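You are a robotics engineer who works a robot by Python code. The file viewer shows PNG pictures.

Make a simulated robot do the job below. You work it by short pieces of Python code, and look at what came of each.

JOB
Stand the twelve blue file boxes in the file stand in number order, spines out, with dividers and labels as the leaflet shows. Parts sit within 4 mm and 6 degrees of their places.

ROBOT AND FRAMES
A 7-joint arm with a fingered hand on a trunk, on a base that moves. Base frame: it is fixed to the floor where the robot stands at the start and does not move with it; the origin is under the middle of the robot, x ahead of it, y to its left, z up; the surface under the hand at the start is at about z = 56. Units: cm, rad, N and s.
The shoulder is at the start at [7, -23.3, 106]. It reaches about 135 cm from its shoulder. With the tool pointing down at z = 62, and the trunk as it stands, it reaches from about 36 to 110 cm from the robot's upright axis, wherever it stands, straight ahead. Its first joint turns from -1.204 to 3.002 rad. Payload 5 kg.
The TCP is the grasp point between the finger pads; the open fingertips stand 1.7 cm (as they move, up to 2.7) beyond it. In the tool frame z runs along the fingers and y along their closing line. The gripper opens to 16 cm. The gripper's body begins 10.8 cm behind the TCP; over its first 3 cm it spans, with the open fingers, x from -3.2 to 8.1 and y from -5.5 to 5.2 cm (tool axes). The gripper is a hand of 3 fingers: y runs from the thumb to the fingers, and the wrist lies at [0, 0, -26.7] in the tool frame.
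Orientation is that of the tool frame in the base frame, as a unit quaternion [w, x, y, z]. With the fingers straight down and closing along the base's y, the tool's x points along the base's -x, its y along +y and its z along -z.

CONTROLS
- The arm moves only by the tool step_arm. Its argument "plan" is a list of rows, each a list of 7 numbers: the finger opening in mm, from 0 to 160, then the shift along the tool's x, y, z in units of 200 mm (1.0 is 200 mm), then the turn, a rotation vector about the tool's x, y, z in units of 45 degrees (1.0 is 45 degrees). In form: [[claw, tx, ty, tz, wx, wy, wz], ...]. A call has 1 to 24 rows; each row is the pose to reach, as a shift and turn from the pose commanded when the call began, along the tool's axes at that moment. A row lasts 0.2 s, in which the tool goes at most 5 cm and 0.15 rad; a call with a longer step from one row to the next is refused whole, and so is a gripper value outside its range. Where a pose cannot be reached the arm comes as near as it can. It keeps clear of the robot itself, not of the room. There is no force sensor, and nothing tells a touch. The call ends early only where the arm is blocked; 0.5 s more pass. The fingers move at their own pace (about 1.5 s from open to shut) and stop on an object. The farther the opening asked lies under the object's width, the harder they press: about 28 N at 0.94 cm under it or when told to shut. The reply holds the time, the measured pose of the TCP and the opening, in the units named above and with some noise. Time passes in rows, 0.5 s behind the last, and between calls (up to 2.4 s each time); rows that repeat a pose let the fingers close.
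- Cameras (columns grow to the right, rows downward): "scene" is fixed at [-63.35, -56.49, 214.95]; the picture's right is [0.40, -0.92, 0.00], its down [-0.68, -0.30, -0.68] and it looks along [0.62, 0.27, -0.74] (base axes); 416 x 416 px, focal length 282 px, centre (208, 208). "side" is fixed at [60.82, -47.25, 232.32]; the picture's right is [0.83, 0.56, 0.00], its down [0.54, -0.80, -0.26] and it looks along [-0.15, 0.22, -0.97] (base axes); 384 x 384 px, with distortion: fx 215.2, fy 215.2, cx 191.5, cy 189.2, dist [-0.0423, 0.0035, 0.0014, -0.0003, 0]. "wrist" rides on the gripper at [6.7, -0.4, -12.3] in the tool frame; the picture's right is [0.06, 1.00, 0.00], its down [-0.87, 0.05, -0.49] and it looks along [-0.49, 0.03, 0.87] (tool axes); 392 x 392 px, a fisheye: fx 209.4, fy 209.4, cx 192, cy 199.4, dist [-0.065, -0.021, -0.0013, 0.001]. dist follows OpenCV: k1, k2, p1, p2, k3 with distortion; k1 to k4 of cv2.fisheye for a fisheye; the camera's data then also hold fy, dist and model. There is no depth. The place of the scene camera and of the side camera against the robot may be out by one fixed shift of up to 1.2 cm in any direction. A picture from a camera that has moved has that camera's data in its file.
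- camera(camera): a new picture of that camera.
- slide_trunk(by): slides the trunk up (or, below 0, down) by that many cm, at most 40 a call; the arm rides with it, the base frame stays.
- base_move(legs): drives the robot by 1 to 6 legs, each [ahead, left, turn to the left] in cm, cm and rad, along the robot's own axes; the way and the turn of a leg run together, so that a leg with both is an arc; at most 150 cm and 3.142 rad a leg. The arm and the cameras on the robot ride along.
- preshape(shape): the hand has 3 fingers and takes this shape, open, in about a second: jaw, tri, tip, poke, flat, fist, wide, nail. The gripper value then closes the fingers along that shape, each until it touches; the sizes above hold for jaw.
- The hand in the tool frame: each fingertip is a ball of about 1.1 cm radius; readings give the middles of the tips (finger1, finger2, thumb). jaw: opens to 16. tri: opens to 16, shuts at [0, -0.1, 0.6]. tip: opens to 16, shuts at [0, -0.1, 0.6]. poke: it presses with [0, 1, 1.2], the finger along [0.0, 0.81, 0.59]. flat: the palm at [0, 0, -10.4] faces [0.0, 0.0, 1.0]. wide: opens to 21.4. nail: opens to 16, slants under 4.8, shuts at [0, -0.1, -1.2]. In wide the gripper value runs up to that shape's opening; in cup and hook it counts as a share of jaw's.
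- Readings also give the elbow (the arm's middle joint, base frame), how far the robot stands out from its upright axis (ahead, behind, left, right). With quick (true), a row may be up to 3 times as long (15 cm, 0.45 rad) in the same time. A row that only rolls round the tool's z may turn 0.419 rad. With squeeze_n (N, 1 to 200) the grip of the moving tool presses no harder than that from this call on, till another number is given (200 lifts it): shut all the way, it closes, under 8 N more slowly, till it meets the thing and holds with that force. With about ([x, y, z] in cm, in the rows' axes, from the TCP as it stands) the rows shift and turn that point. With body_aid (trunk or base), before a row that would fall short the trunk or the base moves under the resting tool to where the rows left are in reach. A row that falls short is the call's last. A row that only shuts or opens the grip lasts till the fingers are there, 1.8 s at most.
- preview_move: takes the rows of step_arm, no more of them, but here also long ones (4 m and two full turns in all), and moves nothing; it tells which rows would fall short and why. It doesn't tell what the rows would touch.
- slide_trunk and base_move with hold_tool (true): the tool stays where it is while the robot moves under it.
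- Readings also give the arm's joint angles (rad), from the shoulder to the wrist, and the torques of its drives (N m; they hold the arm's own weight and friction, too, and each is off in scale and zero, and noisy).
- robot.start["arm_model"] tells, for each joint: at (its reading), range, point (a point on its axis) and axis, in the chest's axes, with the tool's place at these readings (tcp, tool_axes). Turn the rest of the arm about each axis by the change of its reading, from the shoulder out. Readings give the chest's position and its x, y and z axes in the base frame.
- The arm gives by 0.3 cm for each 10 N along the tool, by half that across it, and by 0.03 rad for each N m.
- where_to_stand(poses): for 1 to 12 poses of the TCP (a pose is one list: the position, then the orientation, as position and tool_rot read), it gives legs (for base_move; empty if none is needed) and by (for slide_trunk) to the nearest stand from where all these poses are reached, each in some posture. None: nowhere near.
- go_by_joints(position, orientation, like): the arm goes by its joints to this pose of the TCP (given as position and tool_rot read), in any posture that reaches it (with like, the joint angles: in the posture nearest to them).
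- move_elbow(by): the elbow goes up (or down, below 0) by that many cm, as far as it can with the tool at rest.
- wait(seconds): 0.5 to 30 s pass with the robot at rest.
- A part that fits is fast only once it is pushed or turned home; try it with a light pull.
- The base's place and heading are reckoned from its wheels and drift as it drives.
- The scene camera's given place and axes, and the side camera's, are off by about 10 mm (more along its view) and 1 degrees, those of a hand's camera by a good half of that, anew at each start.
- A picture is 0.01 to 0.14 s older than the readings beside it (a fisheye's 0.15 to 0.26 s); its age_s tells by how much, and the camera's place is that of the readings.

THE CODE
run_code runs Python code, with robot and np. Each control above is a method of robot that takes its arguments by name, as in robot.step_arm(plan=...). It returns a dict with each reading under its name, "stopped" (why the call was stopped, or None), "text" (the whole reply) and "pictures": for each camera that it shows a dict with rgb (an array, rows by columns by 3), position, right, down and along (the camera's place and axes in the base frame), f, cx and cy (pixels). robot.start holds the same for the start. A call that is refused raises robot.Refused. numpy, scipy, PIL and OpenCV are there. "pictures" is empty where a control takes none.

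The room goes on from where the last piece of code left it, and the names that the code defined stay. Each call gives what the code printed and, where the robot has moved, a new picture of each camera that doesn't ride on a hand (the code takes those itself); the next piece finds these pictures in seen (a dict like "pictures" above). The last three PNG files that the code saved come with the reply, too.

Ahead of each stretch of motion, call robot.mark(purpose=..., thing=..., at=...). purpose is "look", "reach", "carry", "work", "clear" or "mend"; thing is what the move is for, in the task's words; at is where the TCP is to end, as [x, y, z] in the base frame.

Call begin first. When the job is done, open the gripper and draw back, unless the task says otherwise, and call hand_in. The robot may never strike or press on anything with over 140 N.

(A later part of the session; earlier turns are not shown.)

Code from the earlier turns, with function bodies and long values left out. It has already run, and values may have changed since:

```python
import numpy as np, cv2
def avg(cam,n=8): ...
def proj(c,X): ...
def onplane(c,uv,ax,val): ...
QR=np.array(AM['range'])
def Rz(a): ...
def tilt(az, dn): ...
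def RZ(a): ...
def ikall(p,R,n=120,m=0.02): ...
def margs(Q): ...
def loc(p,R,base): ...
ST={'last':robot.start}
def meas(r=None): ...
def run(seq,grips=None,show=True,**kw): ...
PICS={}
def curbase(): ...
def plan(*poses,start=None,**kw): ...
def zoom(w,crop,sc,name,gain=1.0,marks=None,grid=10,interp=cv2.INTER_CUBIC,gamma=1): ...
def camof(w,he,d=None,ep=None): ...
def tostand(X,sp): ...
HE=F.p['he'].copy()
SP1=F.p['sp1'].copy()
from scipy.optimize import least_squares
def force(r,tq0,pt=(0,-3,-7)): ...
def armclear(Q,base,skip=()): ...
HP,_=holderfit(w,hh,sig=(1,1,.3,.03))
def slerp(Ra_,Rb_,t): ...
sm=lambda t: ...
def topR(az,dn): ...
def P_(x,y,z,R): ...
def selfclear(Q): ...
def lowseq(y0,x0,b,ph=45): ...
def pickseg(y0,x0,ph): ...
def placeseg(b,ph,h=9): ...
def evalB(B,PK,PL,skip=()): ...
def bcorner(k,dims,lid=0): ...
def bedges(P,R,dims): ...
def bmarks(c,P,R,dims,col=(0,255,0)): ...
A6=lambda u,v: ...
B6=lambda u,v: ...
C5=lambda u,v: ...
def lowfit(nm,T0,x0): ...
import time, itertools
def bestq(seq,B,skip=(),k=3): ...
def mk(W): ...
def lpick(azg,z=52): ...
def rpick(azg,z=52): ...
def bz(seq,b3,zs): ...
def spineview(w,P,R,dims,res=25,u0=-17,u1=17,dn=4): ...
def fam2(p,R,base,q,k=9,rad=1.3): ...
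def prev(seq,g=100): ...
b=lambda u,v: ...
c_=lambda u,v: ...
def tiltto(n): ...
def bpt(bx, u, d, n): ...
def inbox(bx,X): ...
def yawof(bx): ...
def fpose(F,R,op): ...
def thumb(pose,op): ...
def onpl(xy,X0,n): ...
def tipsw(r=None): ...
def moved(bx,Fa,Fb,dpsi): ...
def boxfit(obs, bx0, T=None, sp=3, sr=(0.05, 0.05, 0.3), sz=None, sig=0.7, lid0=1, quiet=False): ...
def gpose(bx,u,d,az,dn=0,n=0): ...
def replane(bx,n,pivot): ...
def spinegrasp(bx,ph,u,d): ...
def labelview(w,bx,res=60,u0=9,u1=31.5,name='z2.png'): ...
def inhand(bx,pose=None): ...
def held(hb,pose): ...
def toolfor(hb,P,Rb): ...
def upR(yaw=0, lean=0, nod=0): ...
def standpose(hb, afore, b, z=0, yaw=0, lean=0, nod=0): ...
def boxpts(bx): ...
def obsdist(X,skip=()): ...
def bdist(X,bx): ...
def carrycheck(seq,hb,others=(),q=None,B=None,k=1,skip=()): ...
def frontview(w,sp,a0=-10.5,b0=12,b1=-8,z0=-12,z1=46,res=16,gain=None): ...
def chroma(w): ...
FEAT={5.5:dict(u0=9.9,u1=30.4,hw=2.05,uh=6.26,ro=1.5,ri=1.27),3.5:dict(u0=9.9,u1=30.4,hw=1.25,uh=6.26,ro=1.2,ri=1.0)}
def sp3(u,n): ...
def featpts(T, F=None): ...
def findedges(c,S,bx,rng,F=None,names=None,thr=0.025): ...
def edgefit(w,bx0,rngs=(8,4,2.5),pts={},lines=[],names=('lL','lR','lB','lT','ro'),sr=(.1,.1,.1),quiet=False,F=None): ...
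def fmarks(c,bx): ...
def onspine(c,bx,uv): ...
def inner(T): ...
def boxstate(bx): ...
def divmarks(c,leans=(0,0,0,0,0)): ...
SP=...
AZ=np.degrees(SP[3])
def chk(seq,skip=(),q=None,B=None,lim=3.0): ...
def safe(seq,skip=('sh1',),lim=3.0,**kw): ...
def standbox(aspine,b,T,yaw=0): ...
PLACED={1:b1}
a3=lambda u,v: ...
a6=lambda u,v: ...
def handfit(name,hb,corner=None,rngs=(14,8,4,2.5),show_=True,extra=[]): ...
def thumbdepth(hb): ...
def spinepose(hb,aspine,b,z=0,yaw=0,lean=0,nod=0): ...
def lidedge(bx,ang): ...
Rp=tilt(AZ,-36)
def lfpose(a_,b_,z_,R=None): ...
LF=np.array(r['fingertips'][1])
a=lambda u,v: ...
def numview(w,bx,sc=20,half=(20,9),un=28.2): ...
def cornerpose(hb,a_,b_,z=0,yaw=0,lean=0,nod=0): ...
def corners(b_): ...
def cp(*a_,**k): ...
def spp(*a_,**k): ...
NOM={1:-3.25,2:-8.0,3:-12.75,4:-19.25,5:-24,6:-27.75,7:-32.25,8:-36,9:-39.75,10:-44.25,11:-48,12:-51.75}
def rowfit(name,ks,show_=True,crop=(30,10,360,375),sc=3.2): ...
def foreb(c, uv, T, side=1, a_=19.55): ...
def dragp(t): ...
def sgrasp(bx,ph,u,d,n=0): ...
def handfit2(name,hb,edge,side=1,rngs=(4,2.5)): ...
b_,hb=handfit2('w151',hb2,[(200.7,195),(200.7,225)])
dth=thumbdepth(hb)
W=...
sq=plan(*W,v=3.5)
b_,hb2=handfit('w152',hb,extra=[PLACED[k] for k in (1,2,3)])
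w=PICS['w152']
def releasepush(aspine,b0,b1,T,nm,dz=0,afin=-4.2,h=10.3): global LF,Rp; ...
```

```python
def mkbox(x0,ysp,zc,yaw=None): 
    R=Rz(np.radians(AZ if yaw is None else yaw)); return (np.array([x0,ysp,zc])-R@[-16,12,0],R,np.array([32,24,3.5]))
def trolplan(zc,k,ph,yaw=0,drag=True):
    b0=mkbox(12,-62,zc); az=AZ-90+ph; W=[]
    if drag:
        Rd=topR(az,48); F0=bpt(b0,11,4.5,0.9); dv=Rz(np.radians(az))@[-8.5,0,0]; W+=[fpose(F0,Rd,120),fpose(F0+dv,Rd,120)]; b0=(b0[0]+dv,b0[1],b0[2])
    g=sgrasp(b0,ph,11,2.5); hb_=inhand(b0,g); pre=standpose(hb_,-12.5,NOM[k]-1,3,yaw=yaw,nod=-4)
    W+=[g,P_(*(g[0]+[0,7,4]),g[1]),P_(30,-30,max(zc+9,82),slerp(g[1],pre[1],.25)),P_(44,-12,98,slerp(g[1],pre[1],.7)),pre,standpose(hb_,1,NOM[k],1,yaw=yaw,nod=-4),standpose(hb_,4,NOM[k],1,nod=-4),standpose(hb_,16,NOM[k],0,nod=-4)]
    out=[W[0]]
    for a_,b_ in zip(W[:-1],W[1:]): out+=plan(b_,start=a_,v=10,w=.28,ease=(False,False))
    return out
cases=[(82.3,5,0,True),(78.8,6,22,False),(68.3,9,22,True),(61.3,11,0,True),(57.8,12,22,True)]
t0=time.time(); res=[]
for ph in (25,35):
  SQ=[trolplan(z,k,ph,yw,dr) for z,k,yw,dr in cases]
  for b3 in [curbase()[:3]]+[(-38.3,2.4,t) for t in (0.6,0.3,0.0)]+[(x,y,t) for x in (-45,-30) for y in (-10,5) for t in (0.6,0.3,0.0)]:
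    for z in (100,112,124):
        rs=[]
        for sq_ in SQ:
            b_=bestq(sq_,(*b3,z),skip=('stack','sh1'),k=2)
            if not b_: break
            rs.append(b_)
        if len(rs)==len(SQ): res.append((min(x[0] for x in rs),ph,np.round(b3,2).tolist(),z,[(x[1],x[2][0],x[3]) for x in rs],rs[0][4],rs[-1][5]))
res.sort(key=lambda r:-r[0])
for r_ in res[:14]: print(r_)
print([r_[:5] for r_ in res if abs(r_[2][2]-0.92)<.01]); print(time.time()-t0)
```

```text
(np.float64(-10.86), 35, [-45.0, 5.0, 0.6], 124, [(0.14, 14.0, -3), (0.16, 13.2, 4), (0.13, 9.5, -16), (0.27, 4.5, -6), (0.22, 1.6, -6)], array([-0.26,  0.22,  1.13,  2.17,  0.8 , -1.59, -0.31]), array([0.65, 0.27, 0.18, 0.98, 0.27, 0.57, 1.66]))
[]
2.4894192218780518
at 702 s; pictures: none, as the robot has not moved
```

```python
import time, inspect
from PIL import Image
sc_=robot.camera(camera='scene')['pictures']['scene']; sd_=robot.camera(camera='side')['pictures']['side']
Image.fromarray(sc_['rgb']).resize((1248,1248),Image.LANCZOS).save('z1.png')
Image.fromarray(sd_['rgb']).resize((1152,1152),Image.LANCZOS).save('z2.png')
Image.fromarray(np.clip(PICS['w7']['rgb'],0,255).astype(np.uint8)).resize((1176,1176),Image.LANCZOS).save('z3.png')
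print(QR, robot.start['arm_model'])
print(ST['last']['text'])
```

```text
[[-1.15  2.97]
 [-0.4   2.57]
 [-2.57  2.57]
 [ 0.03  2.51]
 [-1.47  1.47]
 [-2.01  2.01]
 [-3.    3.  ]] {'at': [0.16441, 2.55045, -0.11973, 1.76331, -1.46171, 0.9615, 0.09896], 'range': [[-1.15192, 2.96706], [-0.40143, 2.56563], [-2.56563, 2.56563], [0.03491, 2.51327], [-1.46608, 1.46608], [-2.00713, 2.00713], [-3.00197, 3.00197]], 'point': [[6.82, -13.99, 0.14], [6.82, -22.78, 0.18], [4.51, -32.1, 14.03], [2.85, -54.21, 46.7], [45.39, -55.95, 47.26], [46.17, -63.69, 41.94], [46.18, -63.74, 36.45]], 'axis': [[0.0, -1.0, 0.0051], [-0.9863, -0.0008, -0.1653], [-0.1372, -0.5531, 0.8217], [0.0264, 0.8272, 0.5612], [0.0548, -0.5618, 0.8255], [0.9951, 0.0989, 0.0013], [0.0022, -0.0093, -1.0]], 'slides': [False, False, False, False, False, False, False], 'tcp': [46.23, -63.94, 15.27], 'tool_axes': [[-1.0, -0.0001, -0.0022], [0.0, 1.0, -0.0093], [0.0022, -0.0093, -1.0]]}
time_s: 702.1
position: [79.81, 44.81, 103.21]
tool_rot: [-0.034, 0.422, 0.016, 0.906]
opening: 0.72
shape: jaw
fingertips: [[1.57, 1.37, 0.68], [-1.43, 1.54, 0.61], [0.04, -1.77, 0.47]]
joint angles: [0.778, 0.387, -0.087, 1.265, 0.702, 0.12, 1.522]
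joint torques: [55.93, 16.33, 4.12, 15.33, -0.18, 0.79, 0.07]
elbow: [25.42, 12.98, 65.58]
joints allow a turn about the tool's z of: [3.142, -5.061]
trunk travel left (down, up): [-39.2, 54.8]
robot x, y, heading: [-38.26, 2.41, 0.922]
stands out: [108.8, 28.0, 28.0, 73.1]
chest position: [-37.51, 2.46, 100.01]
chest axes: [[0.5999, 0.8001, -0.0047], [-0.8001, 0.5999, 0.0042], [0.0062, 0.0013, 1.0]]
at 702 s; pictures: z1.png, z2.png, z3.png
```

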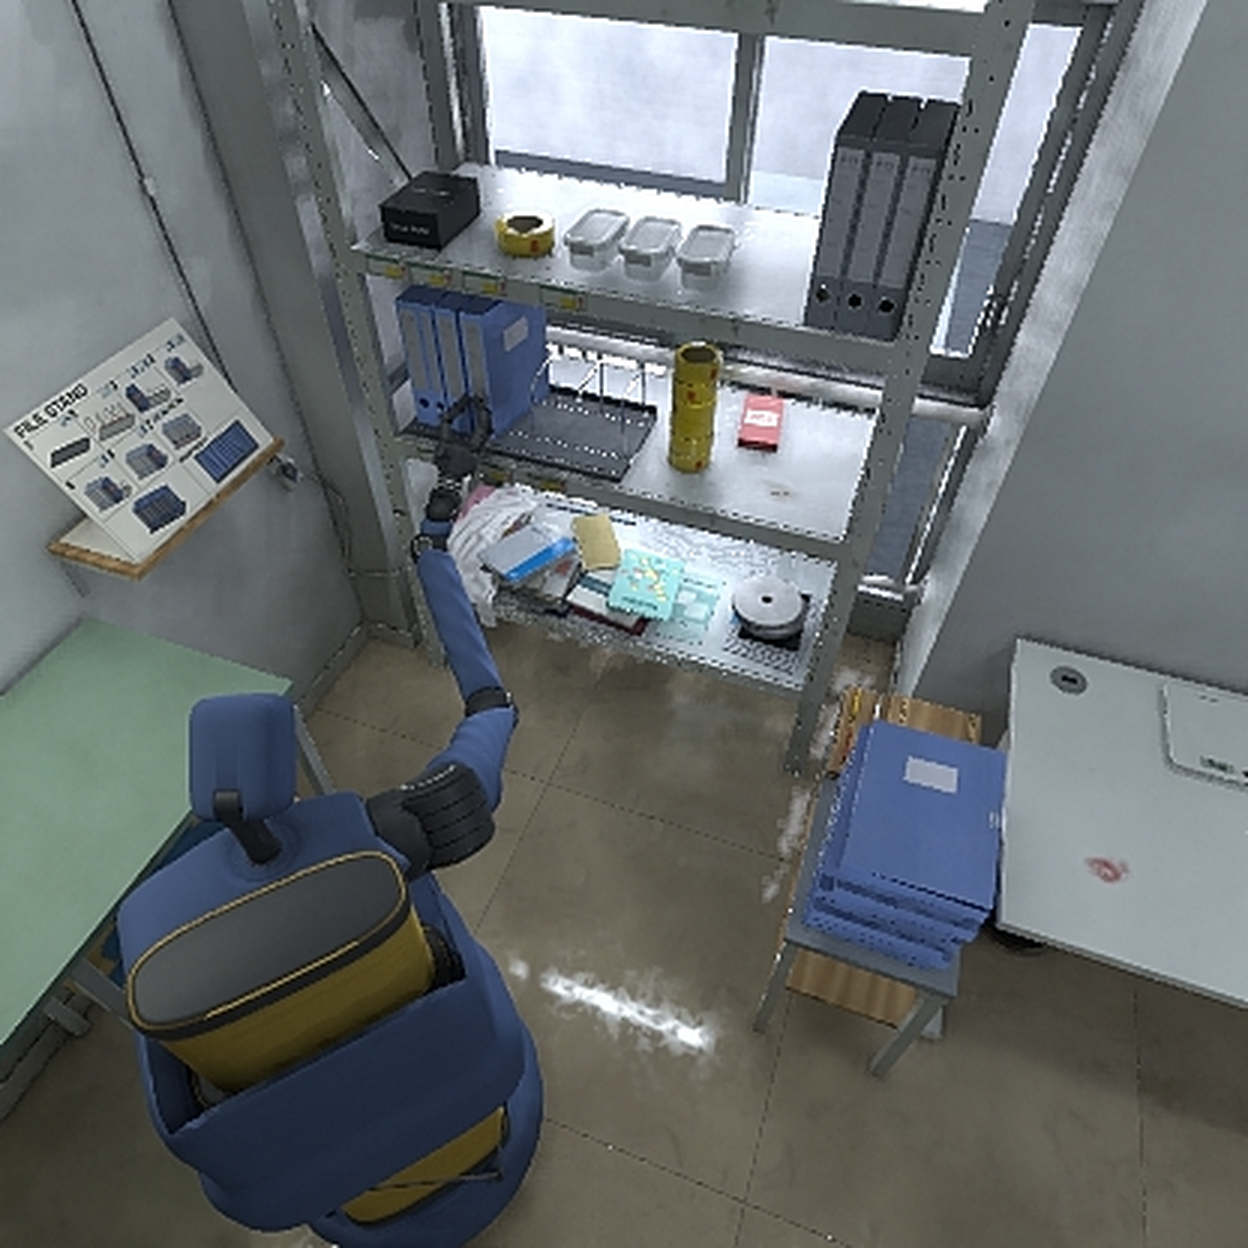

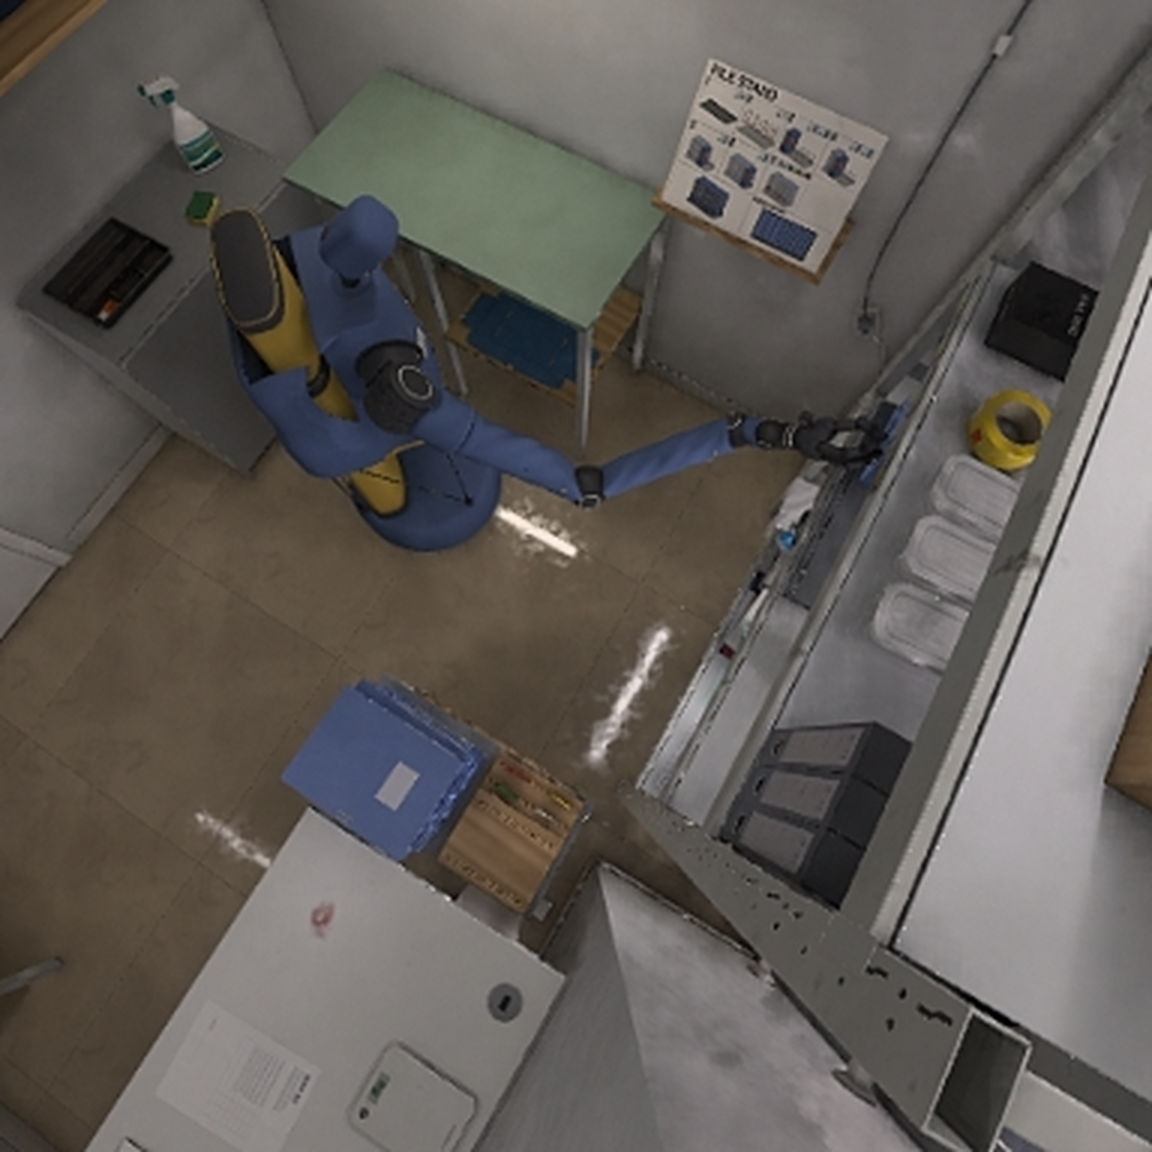

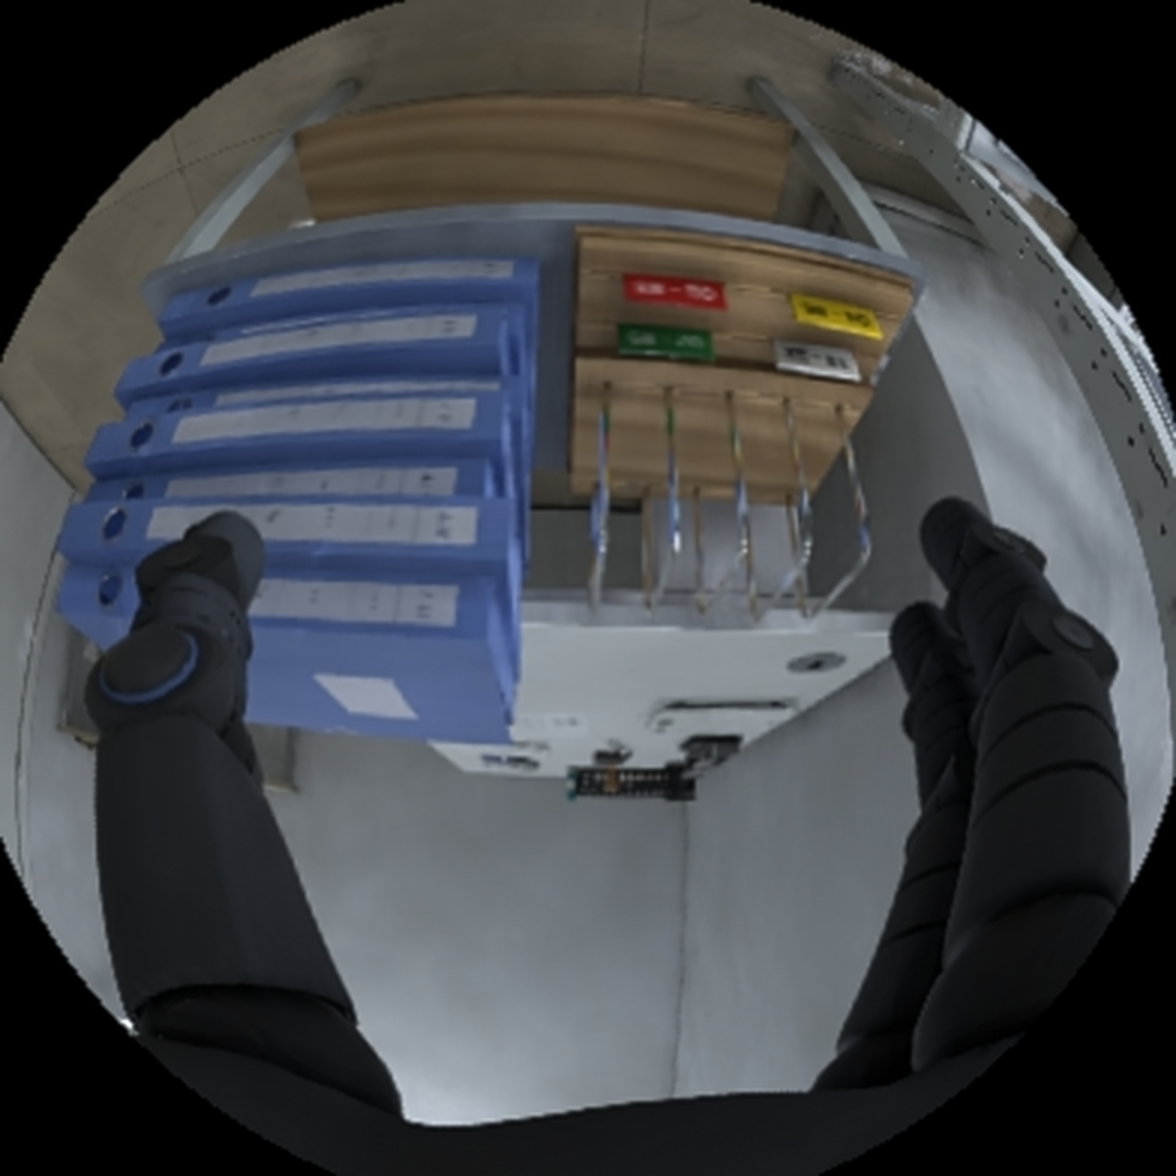

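```python
import types
G=dict(globals())
print([k for k,v in G.items() if isinstance(v,types.FunctionType)])
print([k for k,v in G.items() if isinstance(v,dict) and not k.startswith('_')])
print([k for k,v in G.items() if k[0].isupper() and isinstance(v,(np.ndarray,list,tuple))])
print(SP1,SP,HE,HP, ST['epoch'], PICS['w7']['epoch'])
```

```text
['save', 'avg', 'least_squares', 'camR', 'proj', 'ray', 'onplane', 'tri', 'px', 'a', 'b', 's', 'rv', 'fk', 'q2R', 'R2q', 'Rz', 'frame', 'logR', 'jac', 'ik', 'margin', 'iks', 'tilt', 'RX', 'RY', 'RZ', 'mv', 'fki', 'wrap', 'ikall', 'margs', 'loc', 'tb', 'meas', 'dense', 'sample', 'torows', 'brief', 'run', 'move', 'preview', 'tobase0', 'fam', 'bestB', 'shot', 'basepose', 'drive', 'rect', 'sv', 'find_peaks', 'c8', 'clear_pts', 'armpts', 'curbase', 'track', 'plan', 'zoom', 'z4', 'z5', 'z6', 'circ', 'mk', 'map_coordinates', 'cp', 'mkcam', 'gray', 'ball', 'sd', 'toolpose', 'camof', 'toolcam', 'spt', 'sworld', 'standfit', 'f', 'turned', 'scoreB', 'leg_to', 'trunk', '_shot', 'b9', 'c11', 'sc2', 'jpath', 'rollpath', 'minimize', 'differential_evolution', 'pathinfo', 'cost', 'rr', 'oritravel', 'cost2', 'gojoints', 'a8', 'b7', 'c7_', 'hoopline', 'dpoly', 'hworld', 'holder_extra', 'hoopgrasp', 'quiet', 'a5', 'b7b', 'tostand', 'bias', 'comp', 'A_', 'B_', 'hw2', 'rel', 'warp', 'blend', 'holderfit', 'hp6', 'fres', 'hookR', 'armcloud', 'armclear', 'basefree', 'score', 'down', 'trk', 'qpick', 'carry', 'hang', 'placepath', 'rel2world', 'world2rel', 'placeseq', 'bestplace', 'selR', 'selP', 'entry', 'endbest', 'selA', 'trkb', 'hpose', 'entryL', 'selL', 'sweep', 'chainL', 'sline', 'standmarks', 'vis', 'ULine', 'hoopfit', 'P_', 'stretch', 'sfit', 'seam', 'goal_from', 'seated', 'hoopframe', 'toolfor', 'hoopat', 'cylres', 'brentq', 'force', 'at', 'seatfit',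 'Z', 'atb', 'hookup', 'liftL', 'enterL', 'tipgoal', 'check', 'lower', 'seatview', 'hoopat2', 'darkblob', 'rview', 'releaseL', '_armclear0', 'base1', 'setgrasp', 'hoopgoal', 'G_', 'hangpose', 'tipsof', 'shiftrows', 'look', 'standingfit', 'frames', 'fallres', 'fallres2', 'dense_', 'toH', 'Hw', 'pathR', 'c_', 'fkw', 'show', 'thumbat', 'thumbH', 'fallfit', 'th2', 'ent', 'onb', 'R2uv', 'leaned', 'releaseR', 'f2', 'pinchfit', 'ZZ', 'standH', 'slerp', 'sm', 'endfit', 'topR', 'lowseq', 'startq', 'selfclear', 'trolseq', 'jseq', 'pickseg', 'placeseg', 'evalB', 'bcorner', 'bedges', 'bmarks', 'A6', 'B6', 'C5', 'lowfit', 'bestq', 'lpick', 'rpick', 'bz', 'spineview', 'fam2', 'prev', 'tiltto', 'bpt', 'inbox', 'yawof', 'fpose', 'thumb', 'onpl', 'tipsw', 'dragp', 'moved', 'boxfit', 'gpose', 'replane', 'spinegrasp', 'labelview', 'inhand', 'held', 'upR', 'standpose', 'boxpts', 'obsdist', 'bdist', 'carrycheck', 'frontview', 'gaussian_filter', 'chroma', 'sp3', 'featpts', 'findedges', 'edgefit', 'fmarks', 'onspine', 'inner', 'boxstate', 'divmarks', 'chk', 'safe', 'standbox', 'a3', 'a6', 'handfit', 'thumbdepth', 'spinepose', 'lidedge', 'lfpose', 'numview', 'cornerpose', 'corners', 'spp', 'releasepush', 'rowfit', 'foreb', 'sgrasp', 'handfit2', 'mkbox', 'trolplan']
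['seen', 'r', 'w', 'D0', 'AM', 'tasks', 'ST', 'tk', 'PICS', 'D1', 'OBS', 'w4', 'w5', 'FE', 'INTR', 'C0', 'c', 'pts', 'st', 'sc', 'w7', 'c7', 'o', 'bestk', 'r1', 'w8', 'TIE', 'HH', 'WP', 'w9', 'tc', 'c9', 'c4', 'c5', 'w10', 'w11', 'c10', 'c11_', 'HH11', 'WP11', 'w12', 'w17', 'D2', 'w23', 'TH', 'sets', 'CS', 'o2', 'sc_', 'sd_', 'o1', 'SL', 'hh', 'E', 'w3', 'wa', 'ca', 'w_', 'w6', 'V_', 'c6', 'OBSV', 'BX', 'sdv', 'cs', 'BX0', 'OBSV0', 'FEAT', 'o_', 'HB', 's2', 'PLACED', 'NOM']
['P', 'S0', 'W0', 'QR', 'JP', 'JA', 'T0p', 'T0R', 'RM', 'SH', 'TZ', 'Q', 'FL', 'B1', 'LV', 'P1', 'S1', 'U', 'V', 'O', 'N', 'X', 'R', 'MP', 'MR', 'BALLS', 'F', 'HE', 'M0', 'SP1', 'Rc', 'OL', 'OH', 'Qg', 'HP', 'HG', 'Rp', 'PIN', 'LEAN', 'R2', 'Rc_', 'HT', 'S2', 'HL', 'R0_', 'XF', 'Ra', 'SU', 'OK_', 'R1', 'RP', 'SEAT', 'Q1', 'B0', 'LOOK', 'PK', 'CR', 'S', 'LH', 'R0', 'L', 'FALL', 'P2', 'BP', 'BL', 'Bm', 'Bm2', 'HOV', 'C', 'Cp', 'C2', 'RK', 'G', 'Rh', 'R_', 'E_', 'W5', 'W6', 'Rb', 'MS', 'EDGER', 'SP', 'Pp', 'RREL', 'Rt', 'Rp2', 'P2_', 'Rh2', 'W', 'Ry', 'HP3', 'FH', 'Rinit', 'FALLH', 'G4', 'L4_', 'B', 'Q0', 'E0', 'E1', 'BK', 'BK2', 'HPold', 'PG', 'Bc', 'BR', 'Wp', 'A', 'RN', 'Pb', 'RhT', 'T1', 'T2', 'Rr', 'F2', 'Rm', 'SA', 'SB', 'C1', 'B2', 'T1_', 'T2_', 'PL', 'T_', 'F0', 'F1', 'Fm', 'G0', 'G1', 'SP_old', 'Qn', 'Rn', 'LF', 'Fc', 'HP_', 'LBOOK', 'SQ']
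[87.05 61.73 92.15  0.05] [85.17 63.3  92.19  0.07] [-0.44 -0.49  0.58 -0.01 -0.    0.  ] [ 50.81 -70.98  59.82  -1.49] 16 2
at 702 s; pictures: none, as the robot has not moved
```

```python
w=PICS['w7']; zoom(w,(10,70,200,260),6.5,'z1.png',gain=1.5)
sdv=avg('side',10); scv=avg('scene',10)
zoom(sdv,(85,215,205,315),10,'z2.png',gain=1.8)
zoom(scv,(250,220,345,345),10,'z3.png',gain=1.4)
c=camof(w,HE); print(c['position'],c['along'])
print([ (k,PICS[k]['epoch'],PICS[k]['tool'][0].round()) for k in PICS if PICS[k]['tool'][0][1]<-35])
```

```text
[ 45.49 -34.3   93.5 ] [ 0.07 -0.92 -0.38]
[('w0', 0, array([ 47., -65., 120.])), ('w7', 2, array([ 47., -46.,  88.])), ('w8', 2, array([ 58., -47.,  88.])), ('w9', 3, array([ 68., -65.,  72.])), ('w10', 3, array([ 65., -70.,  69.])), ('w11', 3, array([ 65., -71.,  69.])), ('w12', 3, array([ 65., -70.,  70.])), ('w13', 3, array([ 65., -69.,  70.])), ('w14', 3, array([ 65., -70.,  69.])), ('w15', 3, array([ 65., -70.,  69.])), ('w16', 3, array([ 65., -70.,  70.])), ('w17', 3, array([ 65., -65.,  71.])), ('tmp', 3, array([ 65., -71.,  69.])), ('w18', 3, array([ 65., -71.,  69.])), ('w19', 3, array([ 65., -71.,  70.])), ('w20', 3, array([ 65., -71.,  74.])), ('w21', 3, array([ 65., -71.,  74.])), ('w22', 3, array([ 65., -71.,  76.])), ('w23', 3, array([ 65., -71.,  76.])), ('w24', 3, array([ 64., -65.,  75.])), ('w25', 3, array([ 64., -65.,  75.])), ('w26', 3, array([ 62., -67.,  86.])), ('w27', 4, array([ 63., -77.,  82.])), ('w28', 4, array([ 60., -78.,  73.])), ('w29', 4, array([ 61., -78.,  80.])), ('w30', 4, array([ 41., -67., 111.])), ('w44', 6, array([ 59., -79.,  80.])), ('w45', 6, array([ 38., -68., 112.])), ('w52', 8, array([ 55., -79.,  80.])), ('w53', 8, array([ 43., -65., 112.])), ('w65', 10, array([ 45., -53., 111.])),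 ('w66', 10, array([ 61., -73.,  79.])), ('w67', 10, array([ 64., -72.,  63.])), ('w68', 10, array([ 61., -74.,  62.])), ('w69', 10, array([ 59., -75.,  62.])), ('w70', 10, array([ 60., -80.,  62.])), ('w71', 10, array([ 58., -80.,  62.])), ('w72', 10, array([ 57., -79.,  62.])), ('w73', 10, array([ 69., -77.,  78.])), ('w86', 12, array([ 65., -79.,  75.])), ('w87', 12, array([ 65., -80.,  61.])), ('w88', 12, array([ 65., -80.,  60.])), ('w89', 12, array([ 65., -80.,  62.])), ('w90', 12, array([ 68., -77.,  81.])), ('w91', 12, array([ 62., -77.,  79.])), ('w92', 12, array([ 62., -77.,  76.])), ('w93', 12, array([ 62., -78.,  77.])), ('w94', 12, array([ 61., -77.,  77.])), ('w95', 12, array([ 61., -77.,  76.])), ('w96', 12, array([ 62., -77.,  74.])), ('w97', 12, array([ 65., -78.,  79.]))]
at 702 s; pictures: z1.png, z2.png, z3.png
```

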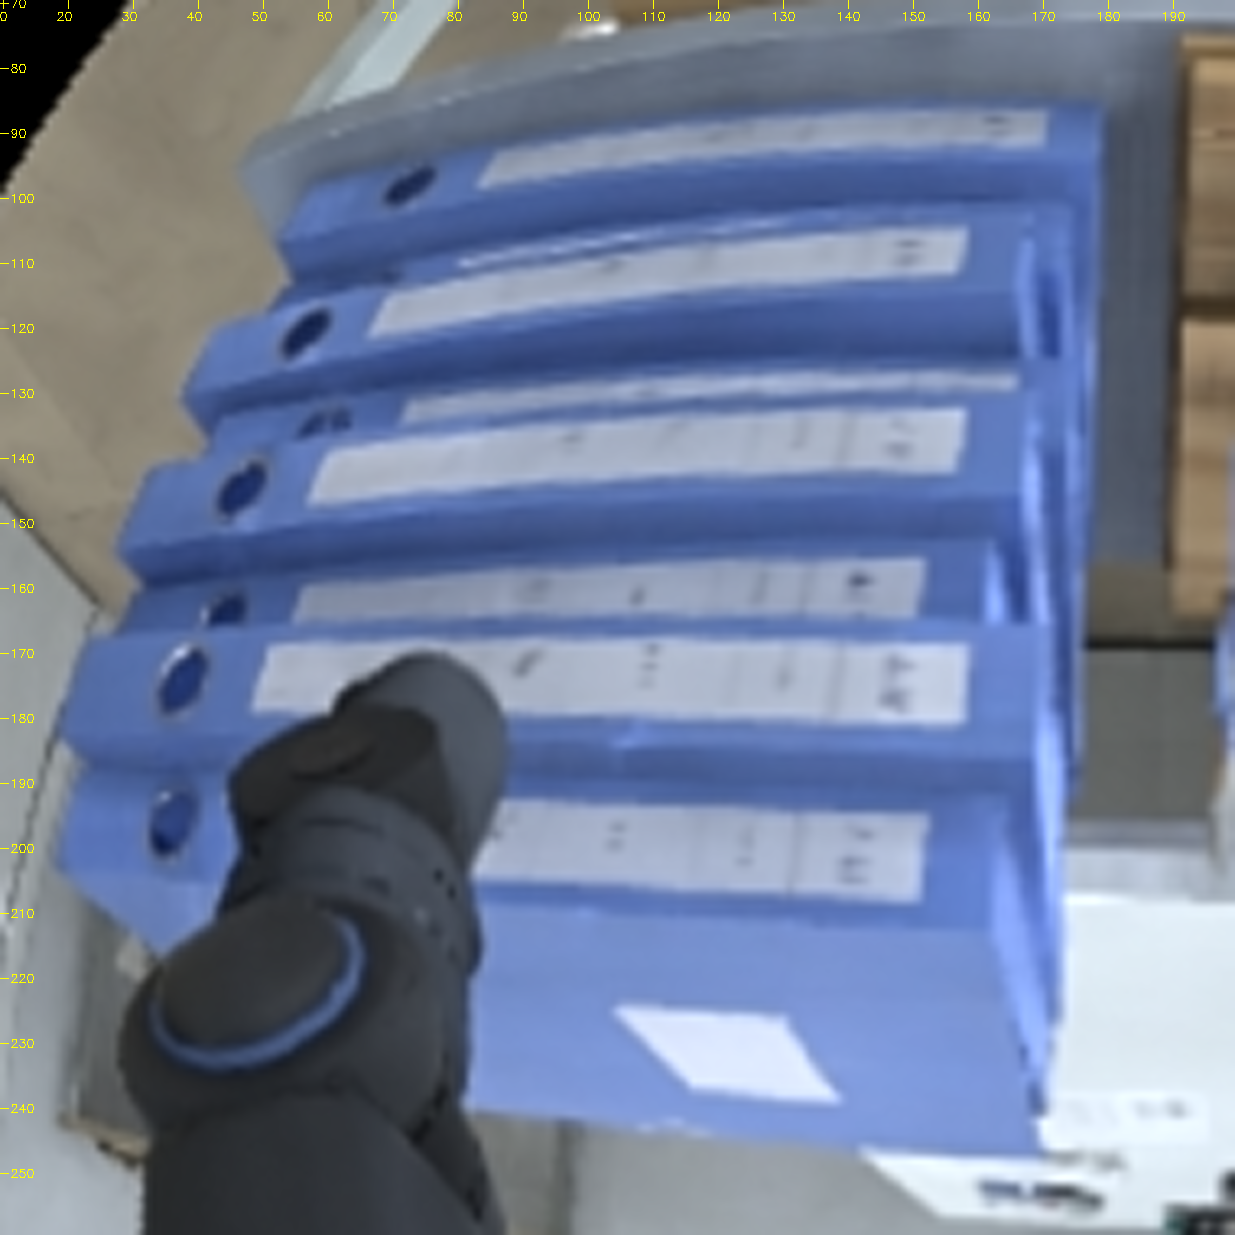

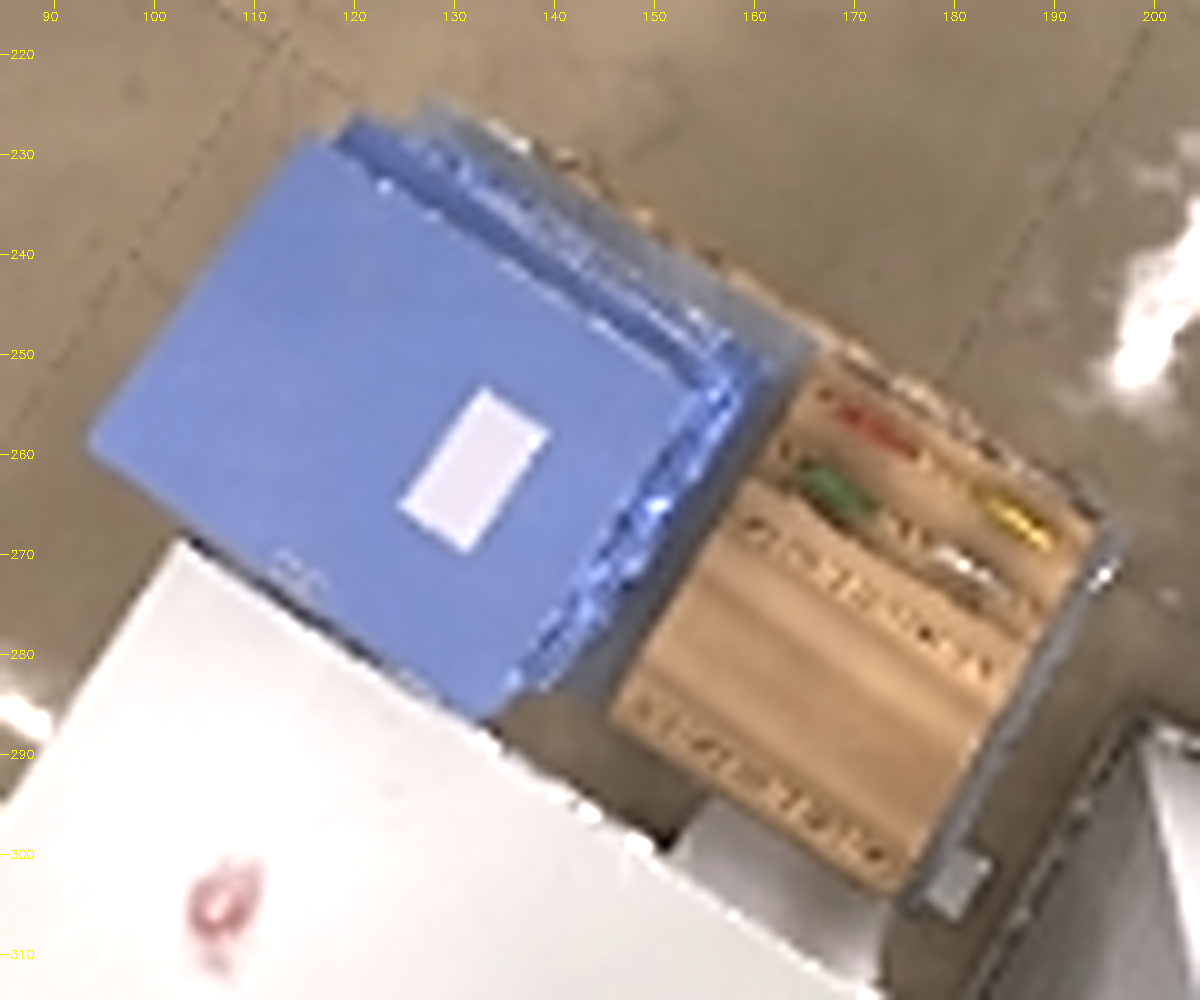

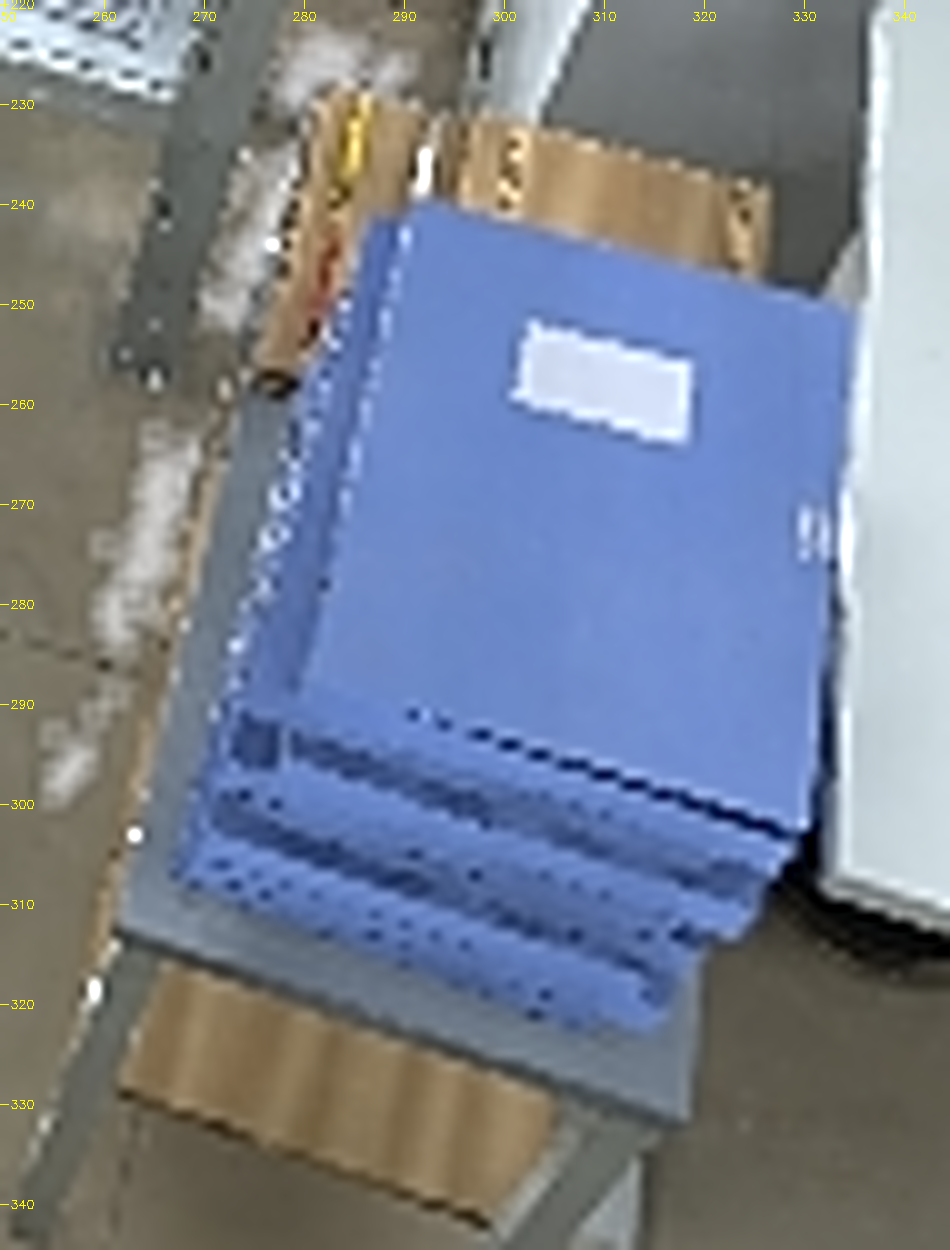

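```python
Fn=FEAT[3.5]; U0=Fn['u0']-16; U1=Fn['u1']-16; HW=Fn['hw']; UH=Fn['uh']-16
L7={1:{(U1,12,-HW):(152.3,194.6),(U1,12,HW):(151.3,208.1),(UH,12,0):(36.3,196)},
2:{(U1,12,-HW):(158.5,168.6),(U1,12,HW):(158.4,181.2),(U0,12,-HW):(50.7,168.8),(U0,12,HW):(48.5,179),(UH,12,0):(37.8,174.2)},
3:{(U1,12,-HW):(151.6,155.3),(U0,12,-HW):(55.5,160.3)},
4:{(U1,12,-HW):(158.2,132.4),(U1,12,HW):(157.2,141.8),(U0,12,-HW):(59.7,138.7),(U0,12,HW):(57,147),(UH,12,0):(46.8,144.6)},
5:{(U1,12,-HW):(166.2,126.8),(U0,12,-HW):(72,131.5)},
6:{(U1,12,-HW):(158.3,104.4),(U1,12,HW):(157.6,111.3),(U0,12,-HW):(69.3,115),(U0,12,HW):(66.2,121.4),(UH,12,0):(56.6,120.8)},
7:{(U1,12,-HW):(163,101.6),(U0,12,-HW):(80,109.7)},
8:{(U1,12,-HW):(170.7,86.4),(U1,12,HW):(170.3,91.8),(U0,12,-HW):(85.5,92.8),(U0,12,HW):(83,98.3),(UH,12,0):(72.7,98.2)}}
c=camof(PICS['w7'],HE)
def f7(x):
    out=[[(x[0]-56)/.4,(x[1]-3.5)/.03]]
    for i in range(1,9):
        x0,ys,yw=x[2+3*(i-1):5+3*(i-1)]; b_=mkbox(x0,ys,x[0]+(8.5-i)*x[1],yw); out.append([(yw-3)/2])
        out+=[(proj(c,b_[0]+b_[1]@np.array(k))[0]-uv)/.5 for k,uv in L7[i].items()]
    return np.concatenate(out)
o=least_squares(f7,np.r_[56,3.5,np.tile([11,-62,3],8)]); x7=o.x; print(x7[:2],np.sqrt((o.fun**2).mean()))
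STK7={i:mkbox(*x7[2+3*(i-1):4+3*(i-1)],x7[0]+(8.5-i)*x7[1],x7[4+3*(i-1)]) for i in range(1,9)}
for i in range(1,9): print(i,x7[2+3*(i-1):5+3*(i-1)].round(1),'spine mid',bpt(STK7[i],11,0,-1.75).round(1))
print('trolley edge',onplane(c,[(48,94),(80,82.5),(120,75.3),(160,72.5)],2,x7[0]).round(1))
zoom(PICS['w7'],(10,60,200,260),6,'z1.png',gain=1.5,marks=sum([fmarks(c,b_) for b_ in STK7.values()],[])+bmarks(c,*STK7[1]))
```

```text
[55.89  3.52] 0.5876655494136291
1 [ 11.3 -65.    3.1] spine mid [ 22.3 -64.4  82.3]
2 [ 12.1 -62.4   1.8] spine mid [ 23.1 -62.1  78.8]
3 [ 10.4 -65.3   4. ] spine mid [ 21.4 -64.6  75.3]
4 [ 11.2 -62.7   2.7] spine mid [ 22.2 -62.2  71.7]
5 [ 12.1 -64.7   1.9] spine mid [ 23.1 -64.3  68.2]
6 [ 10.4 -63.1   4. ] spine mid [ 21.4 -62.4  64.7]
7 [ 10.9 -65.2   3.6] spine mid [ 21.8 -64.5  61.2]
8 [ 12.  -62.4   1.4] spine mid [ 23.  -62.1  57.7]
trolley edge [[  9.2 -60.   55.9]
 [ 20.5 -58.9  55.9]
 [ 31.  -58.5  55.9]
 [ 39.8 -58.2  55.9]]
at 702 s; pictures: z1.png
```

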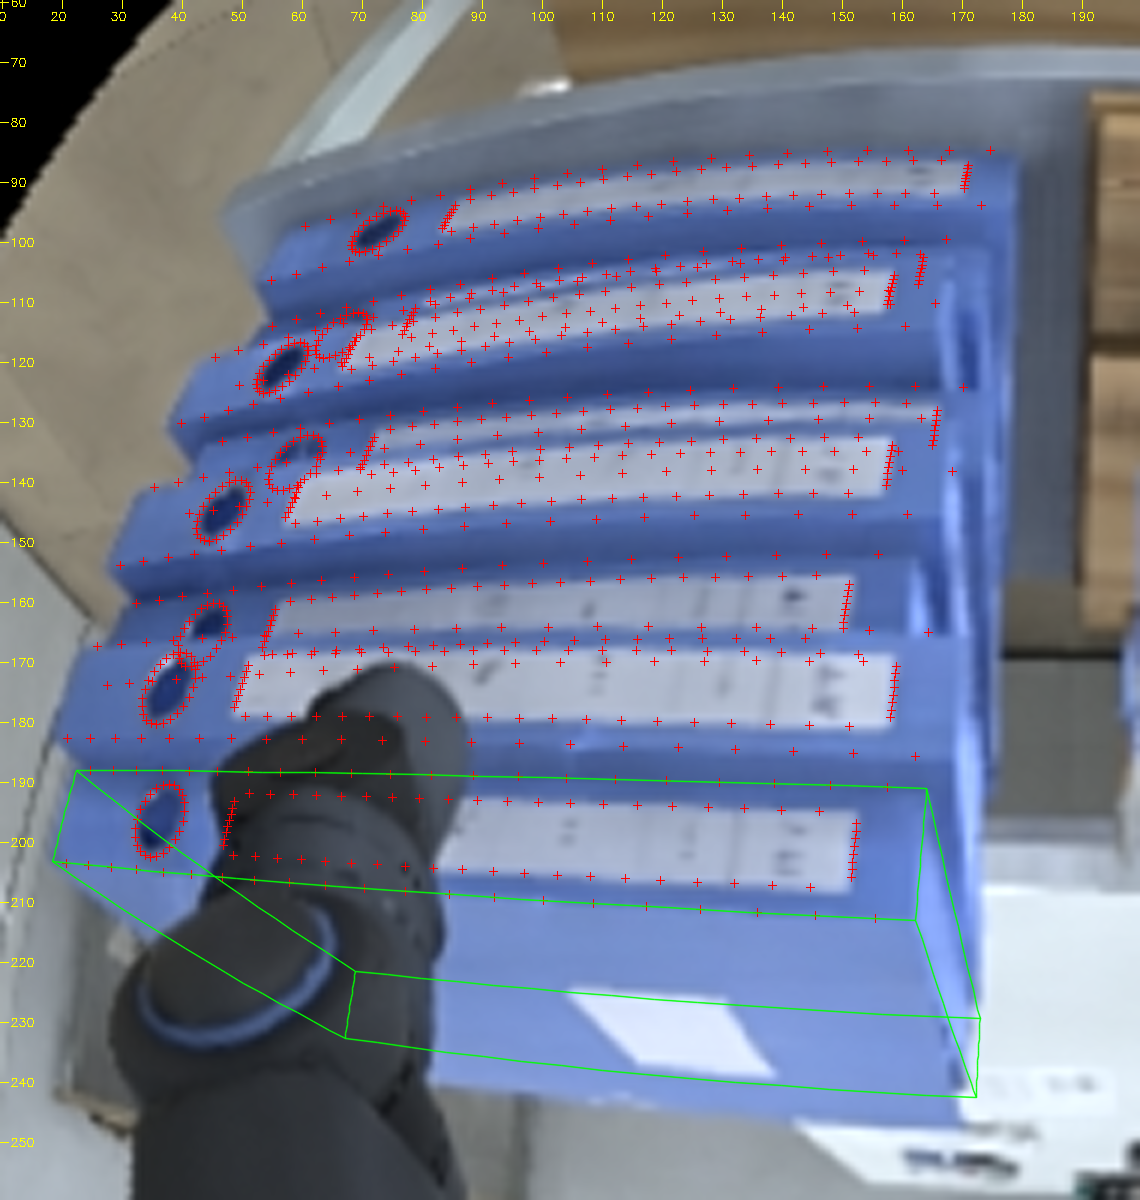

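```python
def keyposes(zc,ph,phd,pit,op=110):
    b0=mkbox(12,-64,zc,3); az=3-90+phd; Rd=topR(az,pit); F0=bpt(b0,14,4.5,0.9); dv=np.array([-.3,7,0])
    b1=(b0[0]+dv,b0[1],b0[2]); g=sgrasp(b1,ph,11,2.8); hb_=inhand(b1,g)
    return [fpose(F0,Rd,op),fpose(F0+dv,Rd,op),g],hb_
def pm(pose,B):
    Q=ikall(*loc(*pose,B),n=60,m=0.0)
    if len(Q)==0: return 0,None
    Q=Q[Q[:,1]<1.9]
    if len(Q)==0: return 0,None
    m=np.minimum(margs(Q),.5)-0.05*np.maximum(0,4-selfclear(Q))-0.05*np.maximum(0,5-armclear(Q,B,skip=('stack','trolley','sh1'))[0]); i=m.argmax(); return m[i],Q[i]
t0=time.time(); res=[]
for ph in (20,35):
  K1,hb_=keyposes(82.3,ph,ph,38); K2,_=keyposes(57.7,ph,ph,38)
  Pz=[standpose(hb_,-12.5,-25,3,nod=-4),standpose(hb_,16,-24,0,nod=-4),standpose(hb_,-12.5,-50,3,nod=-4),standpose(hb_,1,-52,1,yaw=22,nod=-4),standpose(hb_,16,-52,0,nod=-4),standpose(hb_,1,-28,1,yaw=22,nod=-4)]
  for bx_ in (-45,-38,-30,-20):
    for by_ in (-15,-5,3,10):
      for th in (-.3,0,.3,.6,.9):
        for zc in (105,115,125):
            B=(bx_,by_,th,zc); ms=[]
            for p_ in Pz[1:5:3]+K1+K2+Pz:
                ms.append(pm(p_,B)[0])
                if ms[-1]<.03: break
            res.append((round(min(ms),2),ph,B,np.round(ms[2:],2)))
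res.sort(key=lambda r_:-r_[0]); print(time.time()-t0)
for r_ in res[:25]: print(r_)
```

```text
7.524644374847412
(np.float64(0.45), 20, (-45, 10, 0.6, 125), array([0.5 , 0.45, 0.46, 0.5 , 0.5 , 0.45, 0.5 , 0.5 , 0.5 , 0.5 , 0.5 , 0.5 ]))
(np.float64(0.43), 20, (-45, 10, 0.9, 125), array([0.5 , 0.47, 0.48, 0.5 , 0.5 , 0.43, 0.5 , 0.5 , 0.48, 0.5 , 0.5 , 0.5 ]))
(np.float64(0.42), 35, (-45, 10, 0.9, 125), array([0.5 , 0.42, 0.42, 0.45, 0.46, 0.49, 0.5 , 0.5 , 0.5 , 0.5 , 0.5 , 0.5 ]))
(np.float64(0.39), 35, (-45, 10, 0.6, 125), array([0.49, 0.39, 0.5 , 0.5 , 0.5 , 0.5 , 0.5 , 0.5 , 0.5 , 0.5 , 0.5 , 0.5 ]))
(np.float64(0.38), 20, (-45, 10, 0.9, 115), array([0.5 , 0.38, 0.43, 0.5 , 0.5 , 0.43, 0.5 , 0.5 , 0.38, 0.5 , 0.5 , 0.5 ]))
(np.float64(0.37), 20, (-45, 3, 0.9, 125), array([0.47, 0.38, 0.42, 0.5 , 0.46, 0.37, 0.5 , 0.5 , 0.5 , 0.5 , 0.5 , 0.5 ]))
(np.float64(0.36), 20, (-45, 10, 0.3, 115), array([0.45, 0.36, 0.43, 0.5 , 0.5 , 0.45, 0.5 , 0.42, 0.5 , 0.5 , 0.5 , 0.5 ]))
(np.float64(0.35), 20, (-45, 10, 0.6, 115), array([0.45, 0.35, 0.4 , 0.5 , 0.5 , 0.45, 0.5 , 0.5 , 0.48, 0.5 , 0.5 , 0.5 ]))
(np.float64(0.35), 20, (-38, 10, 0.9, 125), array([0.48, 0.38, 0.41, 0.49, 0.44, 0.36, 0.5 , 0.5 , 0.35, 0.5 , 0.5 , 0.5 ]))
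(np.float64(0.34), 20, (-38, 10, 0.3, 125), array([0.45, 0.34, 0.4 , 0.5 , 0.5 , 0.4 , 0.47, 0.45, 0.5 , 0.5 , 0.5 , 0.5 ]))
(np.float64(0.34), 35, (-45, 10, 0.9, 115), array([0.48, 0.35, 0.39, 0.45, 0.34, 0.43, 0.5 , 0.5 , 0.5 , 0.5 , 0.5 , 0.5 ]))
(np.float64(0.33), 20, (-38, 10, 0.6, 125), array([0.44, 0.34, 0.36, 0.5 , 0.5 , 0.33, 0.5 , 0.5 , 0.44, 0.5 , 0.5 , 0.5 ]))
(np.float64(0.32), 20, (-45, 3, 0.6, 125), array([0.45, 0.37, 0.32, 0.5 , 0.47, 0.32, 0.5 , 0.5 , 0.5 , 0.5 , 0.5 , 0.5 ]))
(np.float64(0.32), 35, (-45, 3, 0.9, 125), array([0.43, 0.32, 0.41, 0.47, 0.4 , 0.4 , 0.5 , 0.5 , 0.5 , 0.5 , 0.5 , 0.5 ]))
(np.float64(0.32), 35, (-38, 10, 0.9, 125), array([0.48, 0.35, 0.32, 0.39, 0.34, 0.41, 0.5 , 0.5 , 0.49, 0.5 , 0.5 , 0.5 ]))
(np.float64(0.31), 20, (-45, 10, 0.3, 105), array([0.4 , 0.31, 0.33, 0.5 , 0.4 , 0.45, 0.49, 0.49, 0.5 , 0.5 , 0.5 , 0.5 ]))
(np.float64(0.31), 20, (-45, 10, 0.9, 105), array([0.45, 0.33, 0.32, 0.5 , 0.5 , 0.46, 0.47, 0.5 , 0.31, 0.5 , 0.5 , 0.5 ]))
(np.float64(0.31), 35, (-45, 3, 0.6, 125), array([0.39, 0.31, 0.43, 0.5 , 0.5 , 0.5 , 0.5 , 0.35, 0.5 , 0.5 , 0.5 , 0.5 ]))
(np.float64(0.31), 35, (-45, 10, 0.6, 115), array([0.42, 0.31, 0.36, 0.5 , 0.48, 0.5 , 0.5 , 0.5 , 0.5 , 0.5 , 0.5 , 0.5 ]))
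(np.float64(0.29), 20, (-45, -5, 0.9, 125), array([0.37, 0.29, 0.35, 0.47, 0.4 , 0.32, 0.5 , 0.5 , 0.5 , 0.5 , 0.5 , 0.5 ]))
(np.float64(0.29), 20, (-45, 10, 0.6, 105), array([0.4 , 0.3 , 0.29, 0.5 , 0.5 , 0.45, 0.5 , 0.5 , 0.41, 0.5 , 0.5 , 0.5 ]))
(np.float64(0.29), 35, (-45, 10, 0.9, 105), array([0.37, 0.3 , 0.29, 0.5 , 0.47, 0.41, 0.5 , 0.5 , 0.42, 0.5 , 0.5 , 0.5 ]))
(np.float64(0.29), 35, (-38, 10, 0.6, 125), array([0.4 , 0.29, 0.42, 0.5 , 0.5 , 0.5 , 0.5 , 0.5 , 0.5 , 0.5 , 0.5 , 0.5 ]))
(np.float64(0.28), 20, (-45, 3, 0.9, 115), array([0.39, 0.28, 0.32, 0.5 , 0.5 , 0.38, 0.5 , 0.5 , 0.41, 0.5 , 0.5 , 0.5 ]))
(np.float64(0.28), 20, (-38, 3, 0.9, 125), array([0.38, 0.28, 0.35, 0.45, 0.42, 0.3 , 0.5 , 0.5 , 0.38, 0.5 , 0.5 , 0.5 ]))
at 702 s; pictures: none, as the robot has not moved
```

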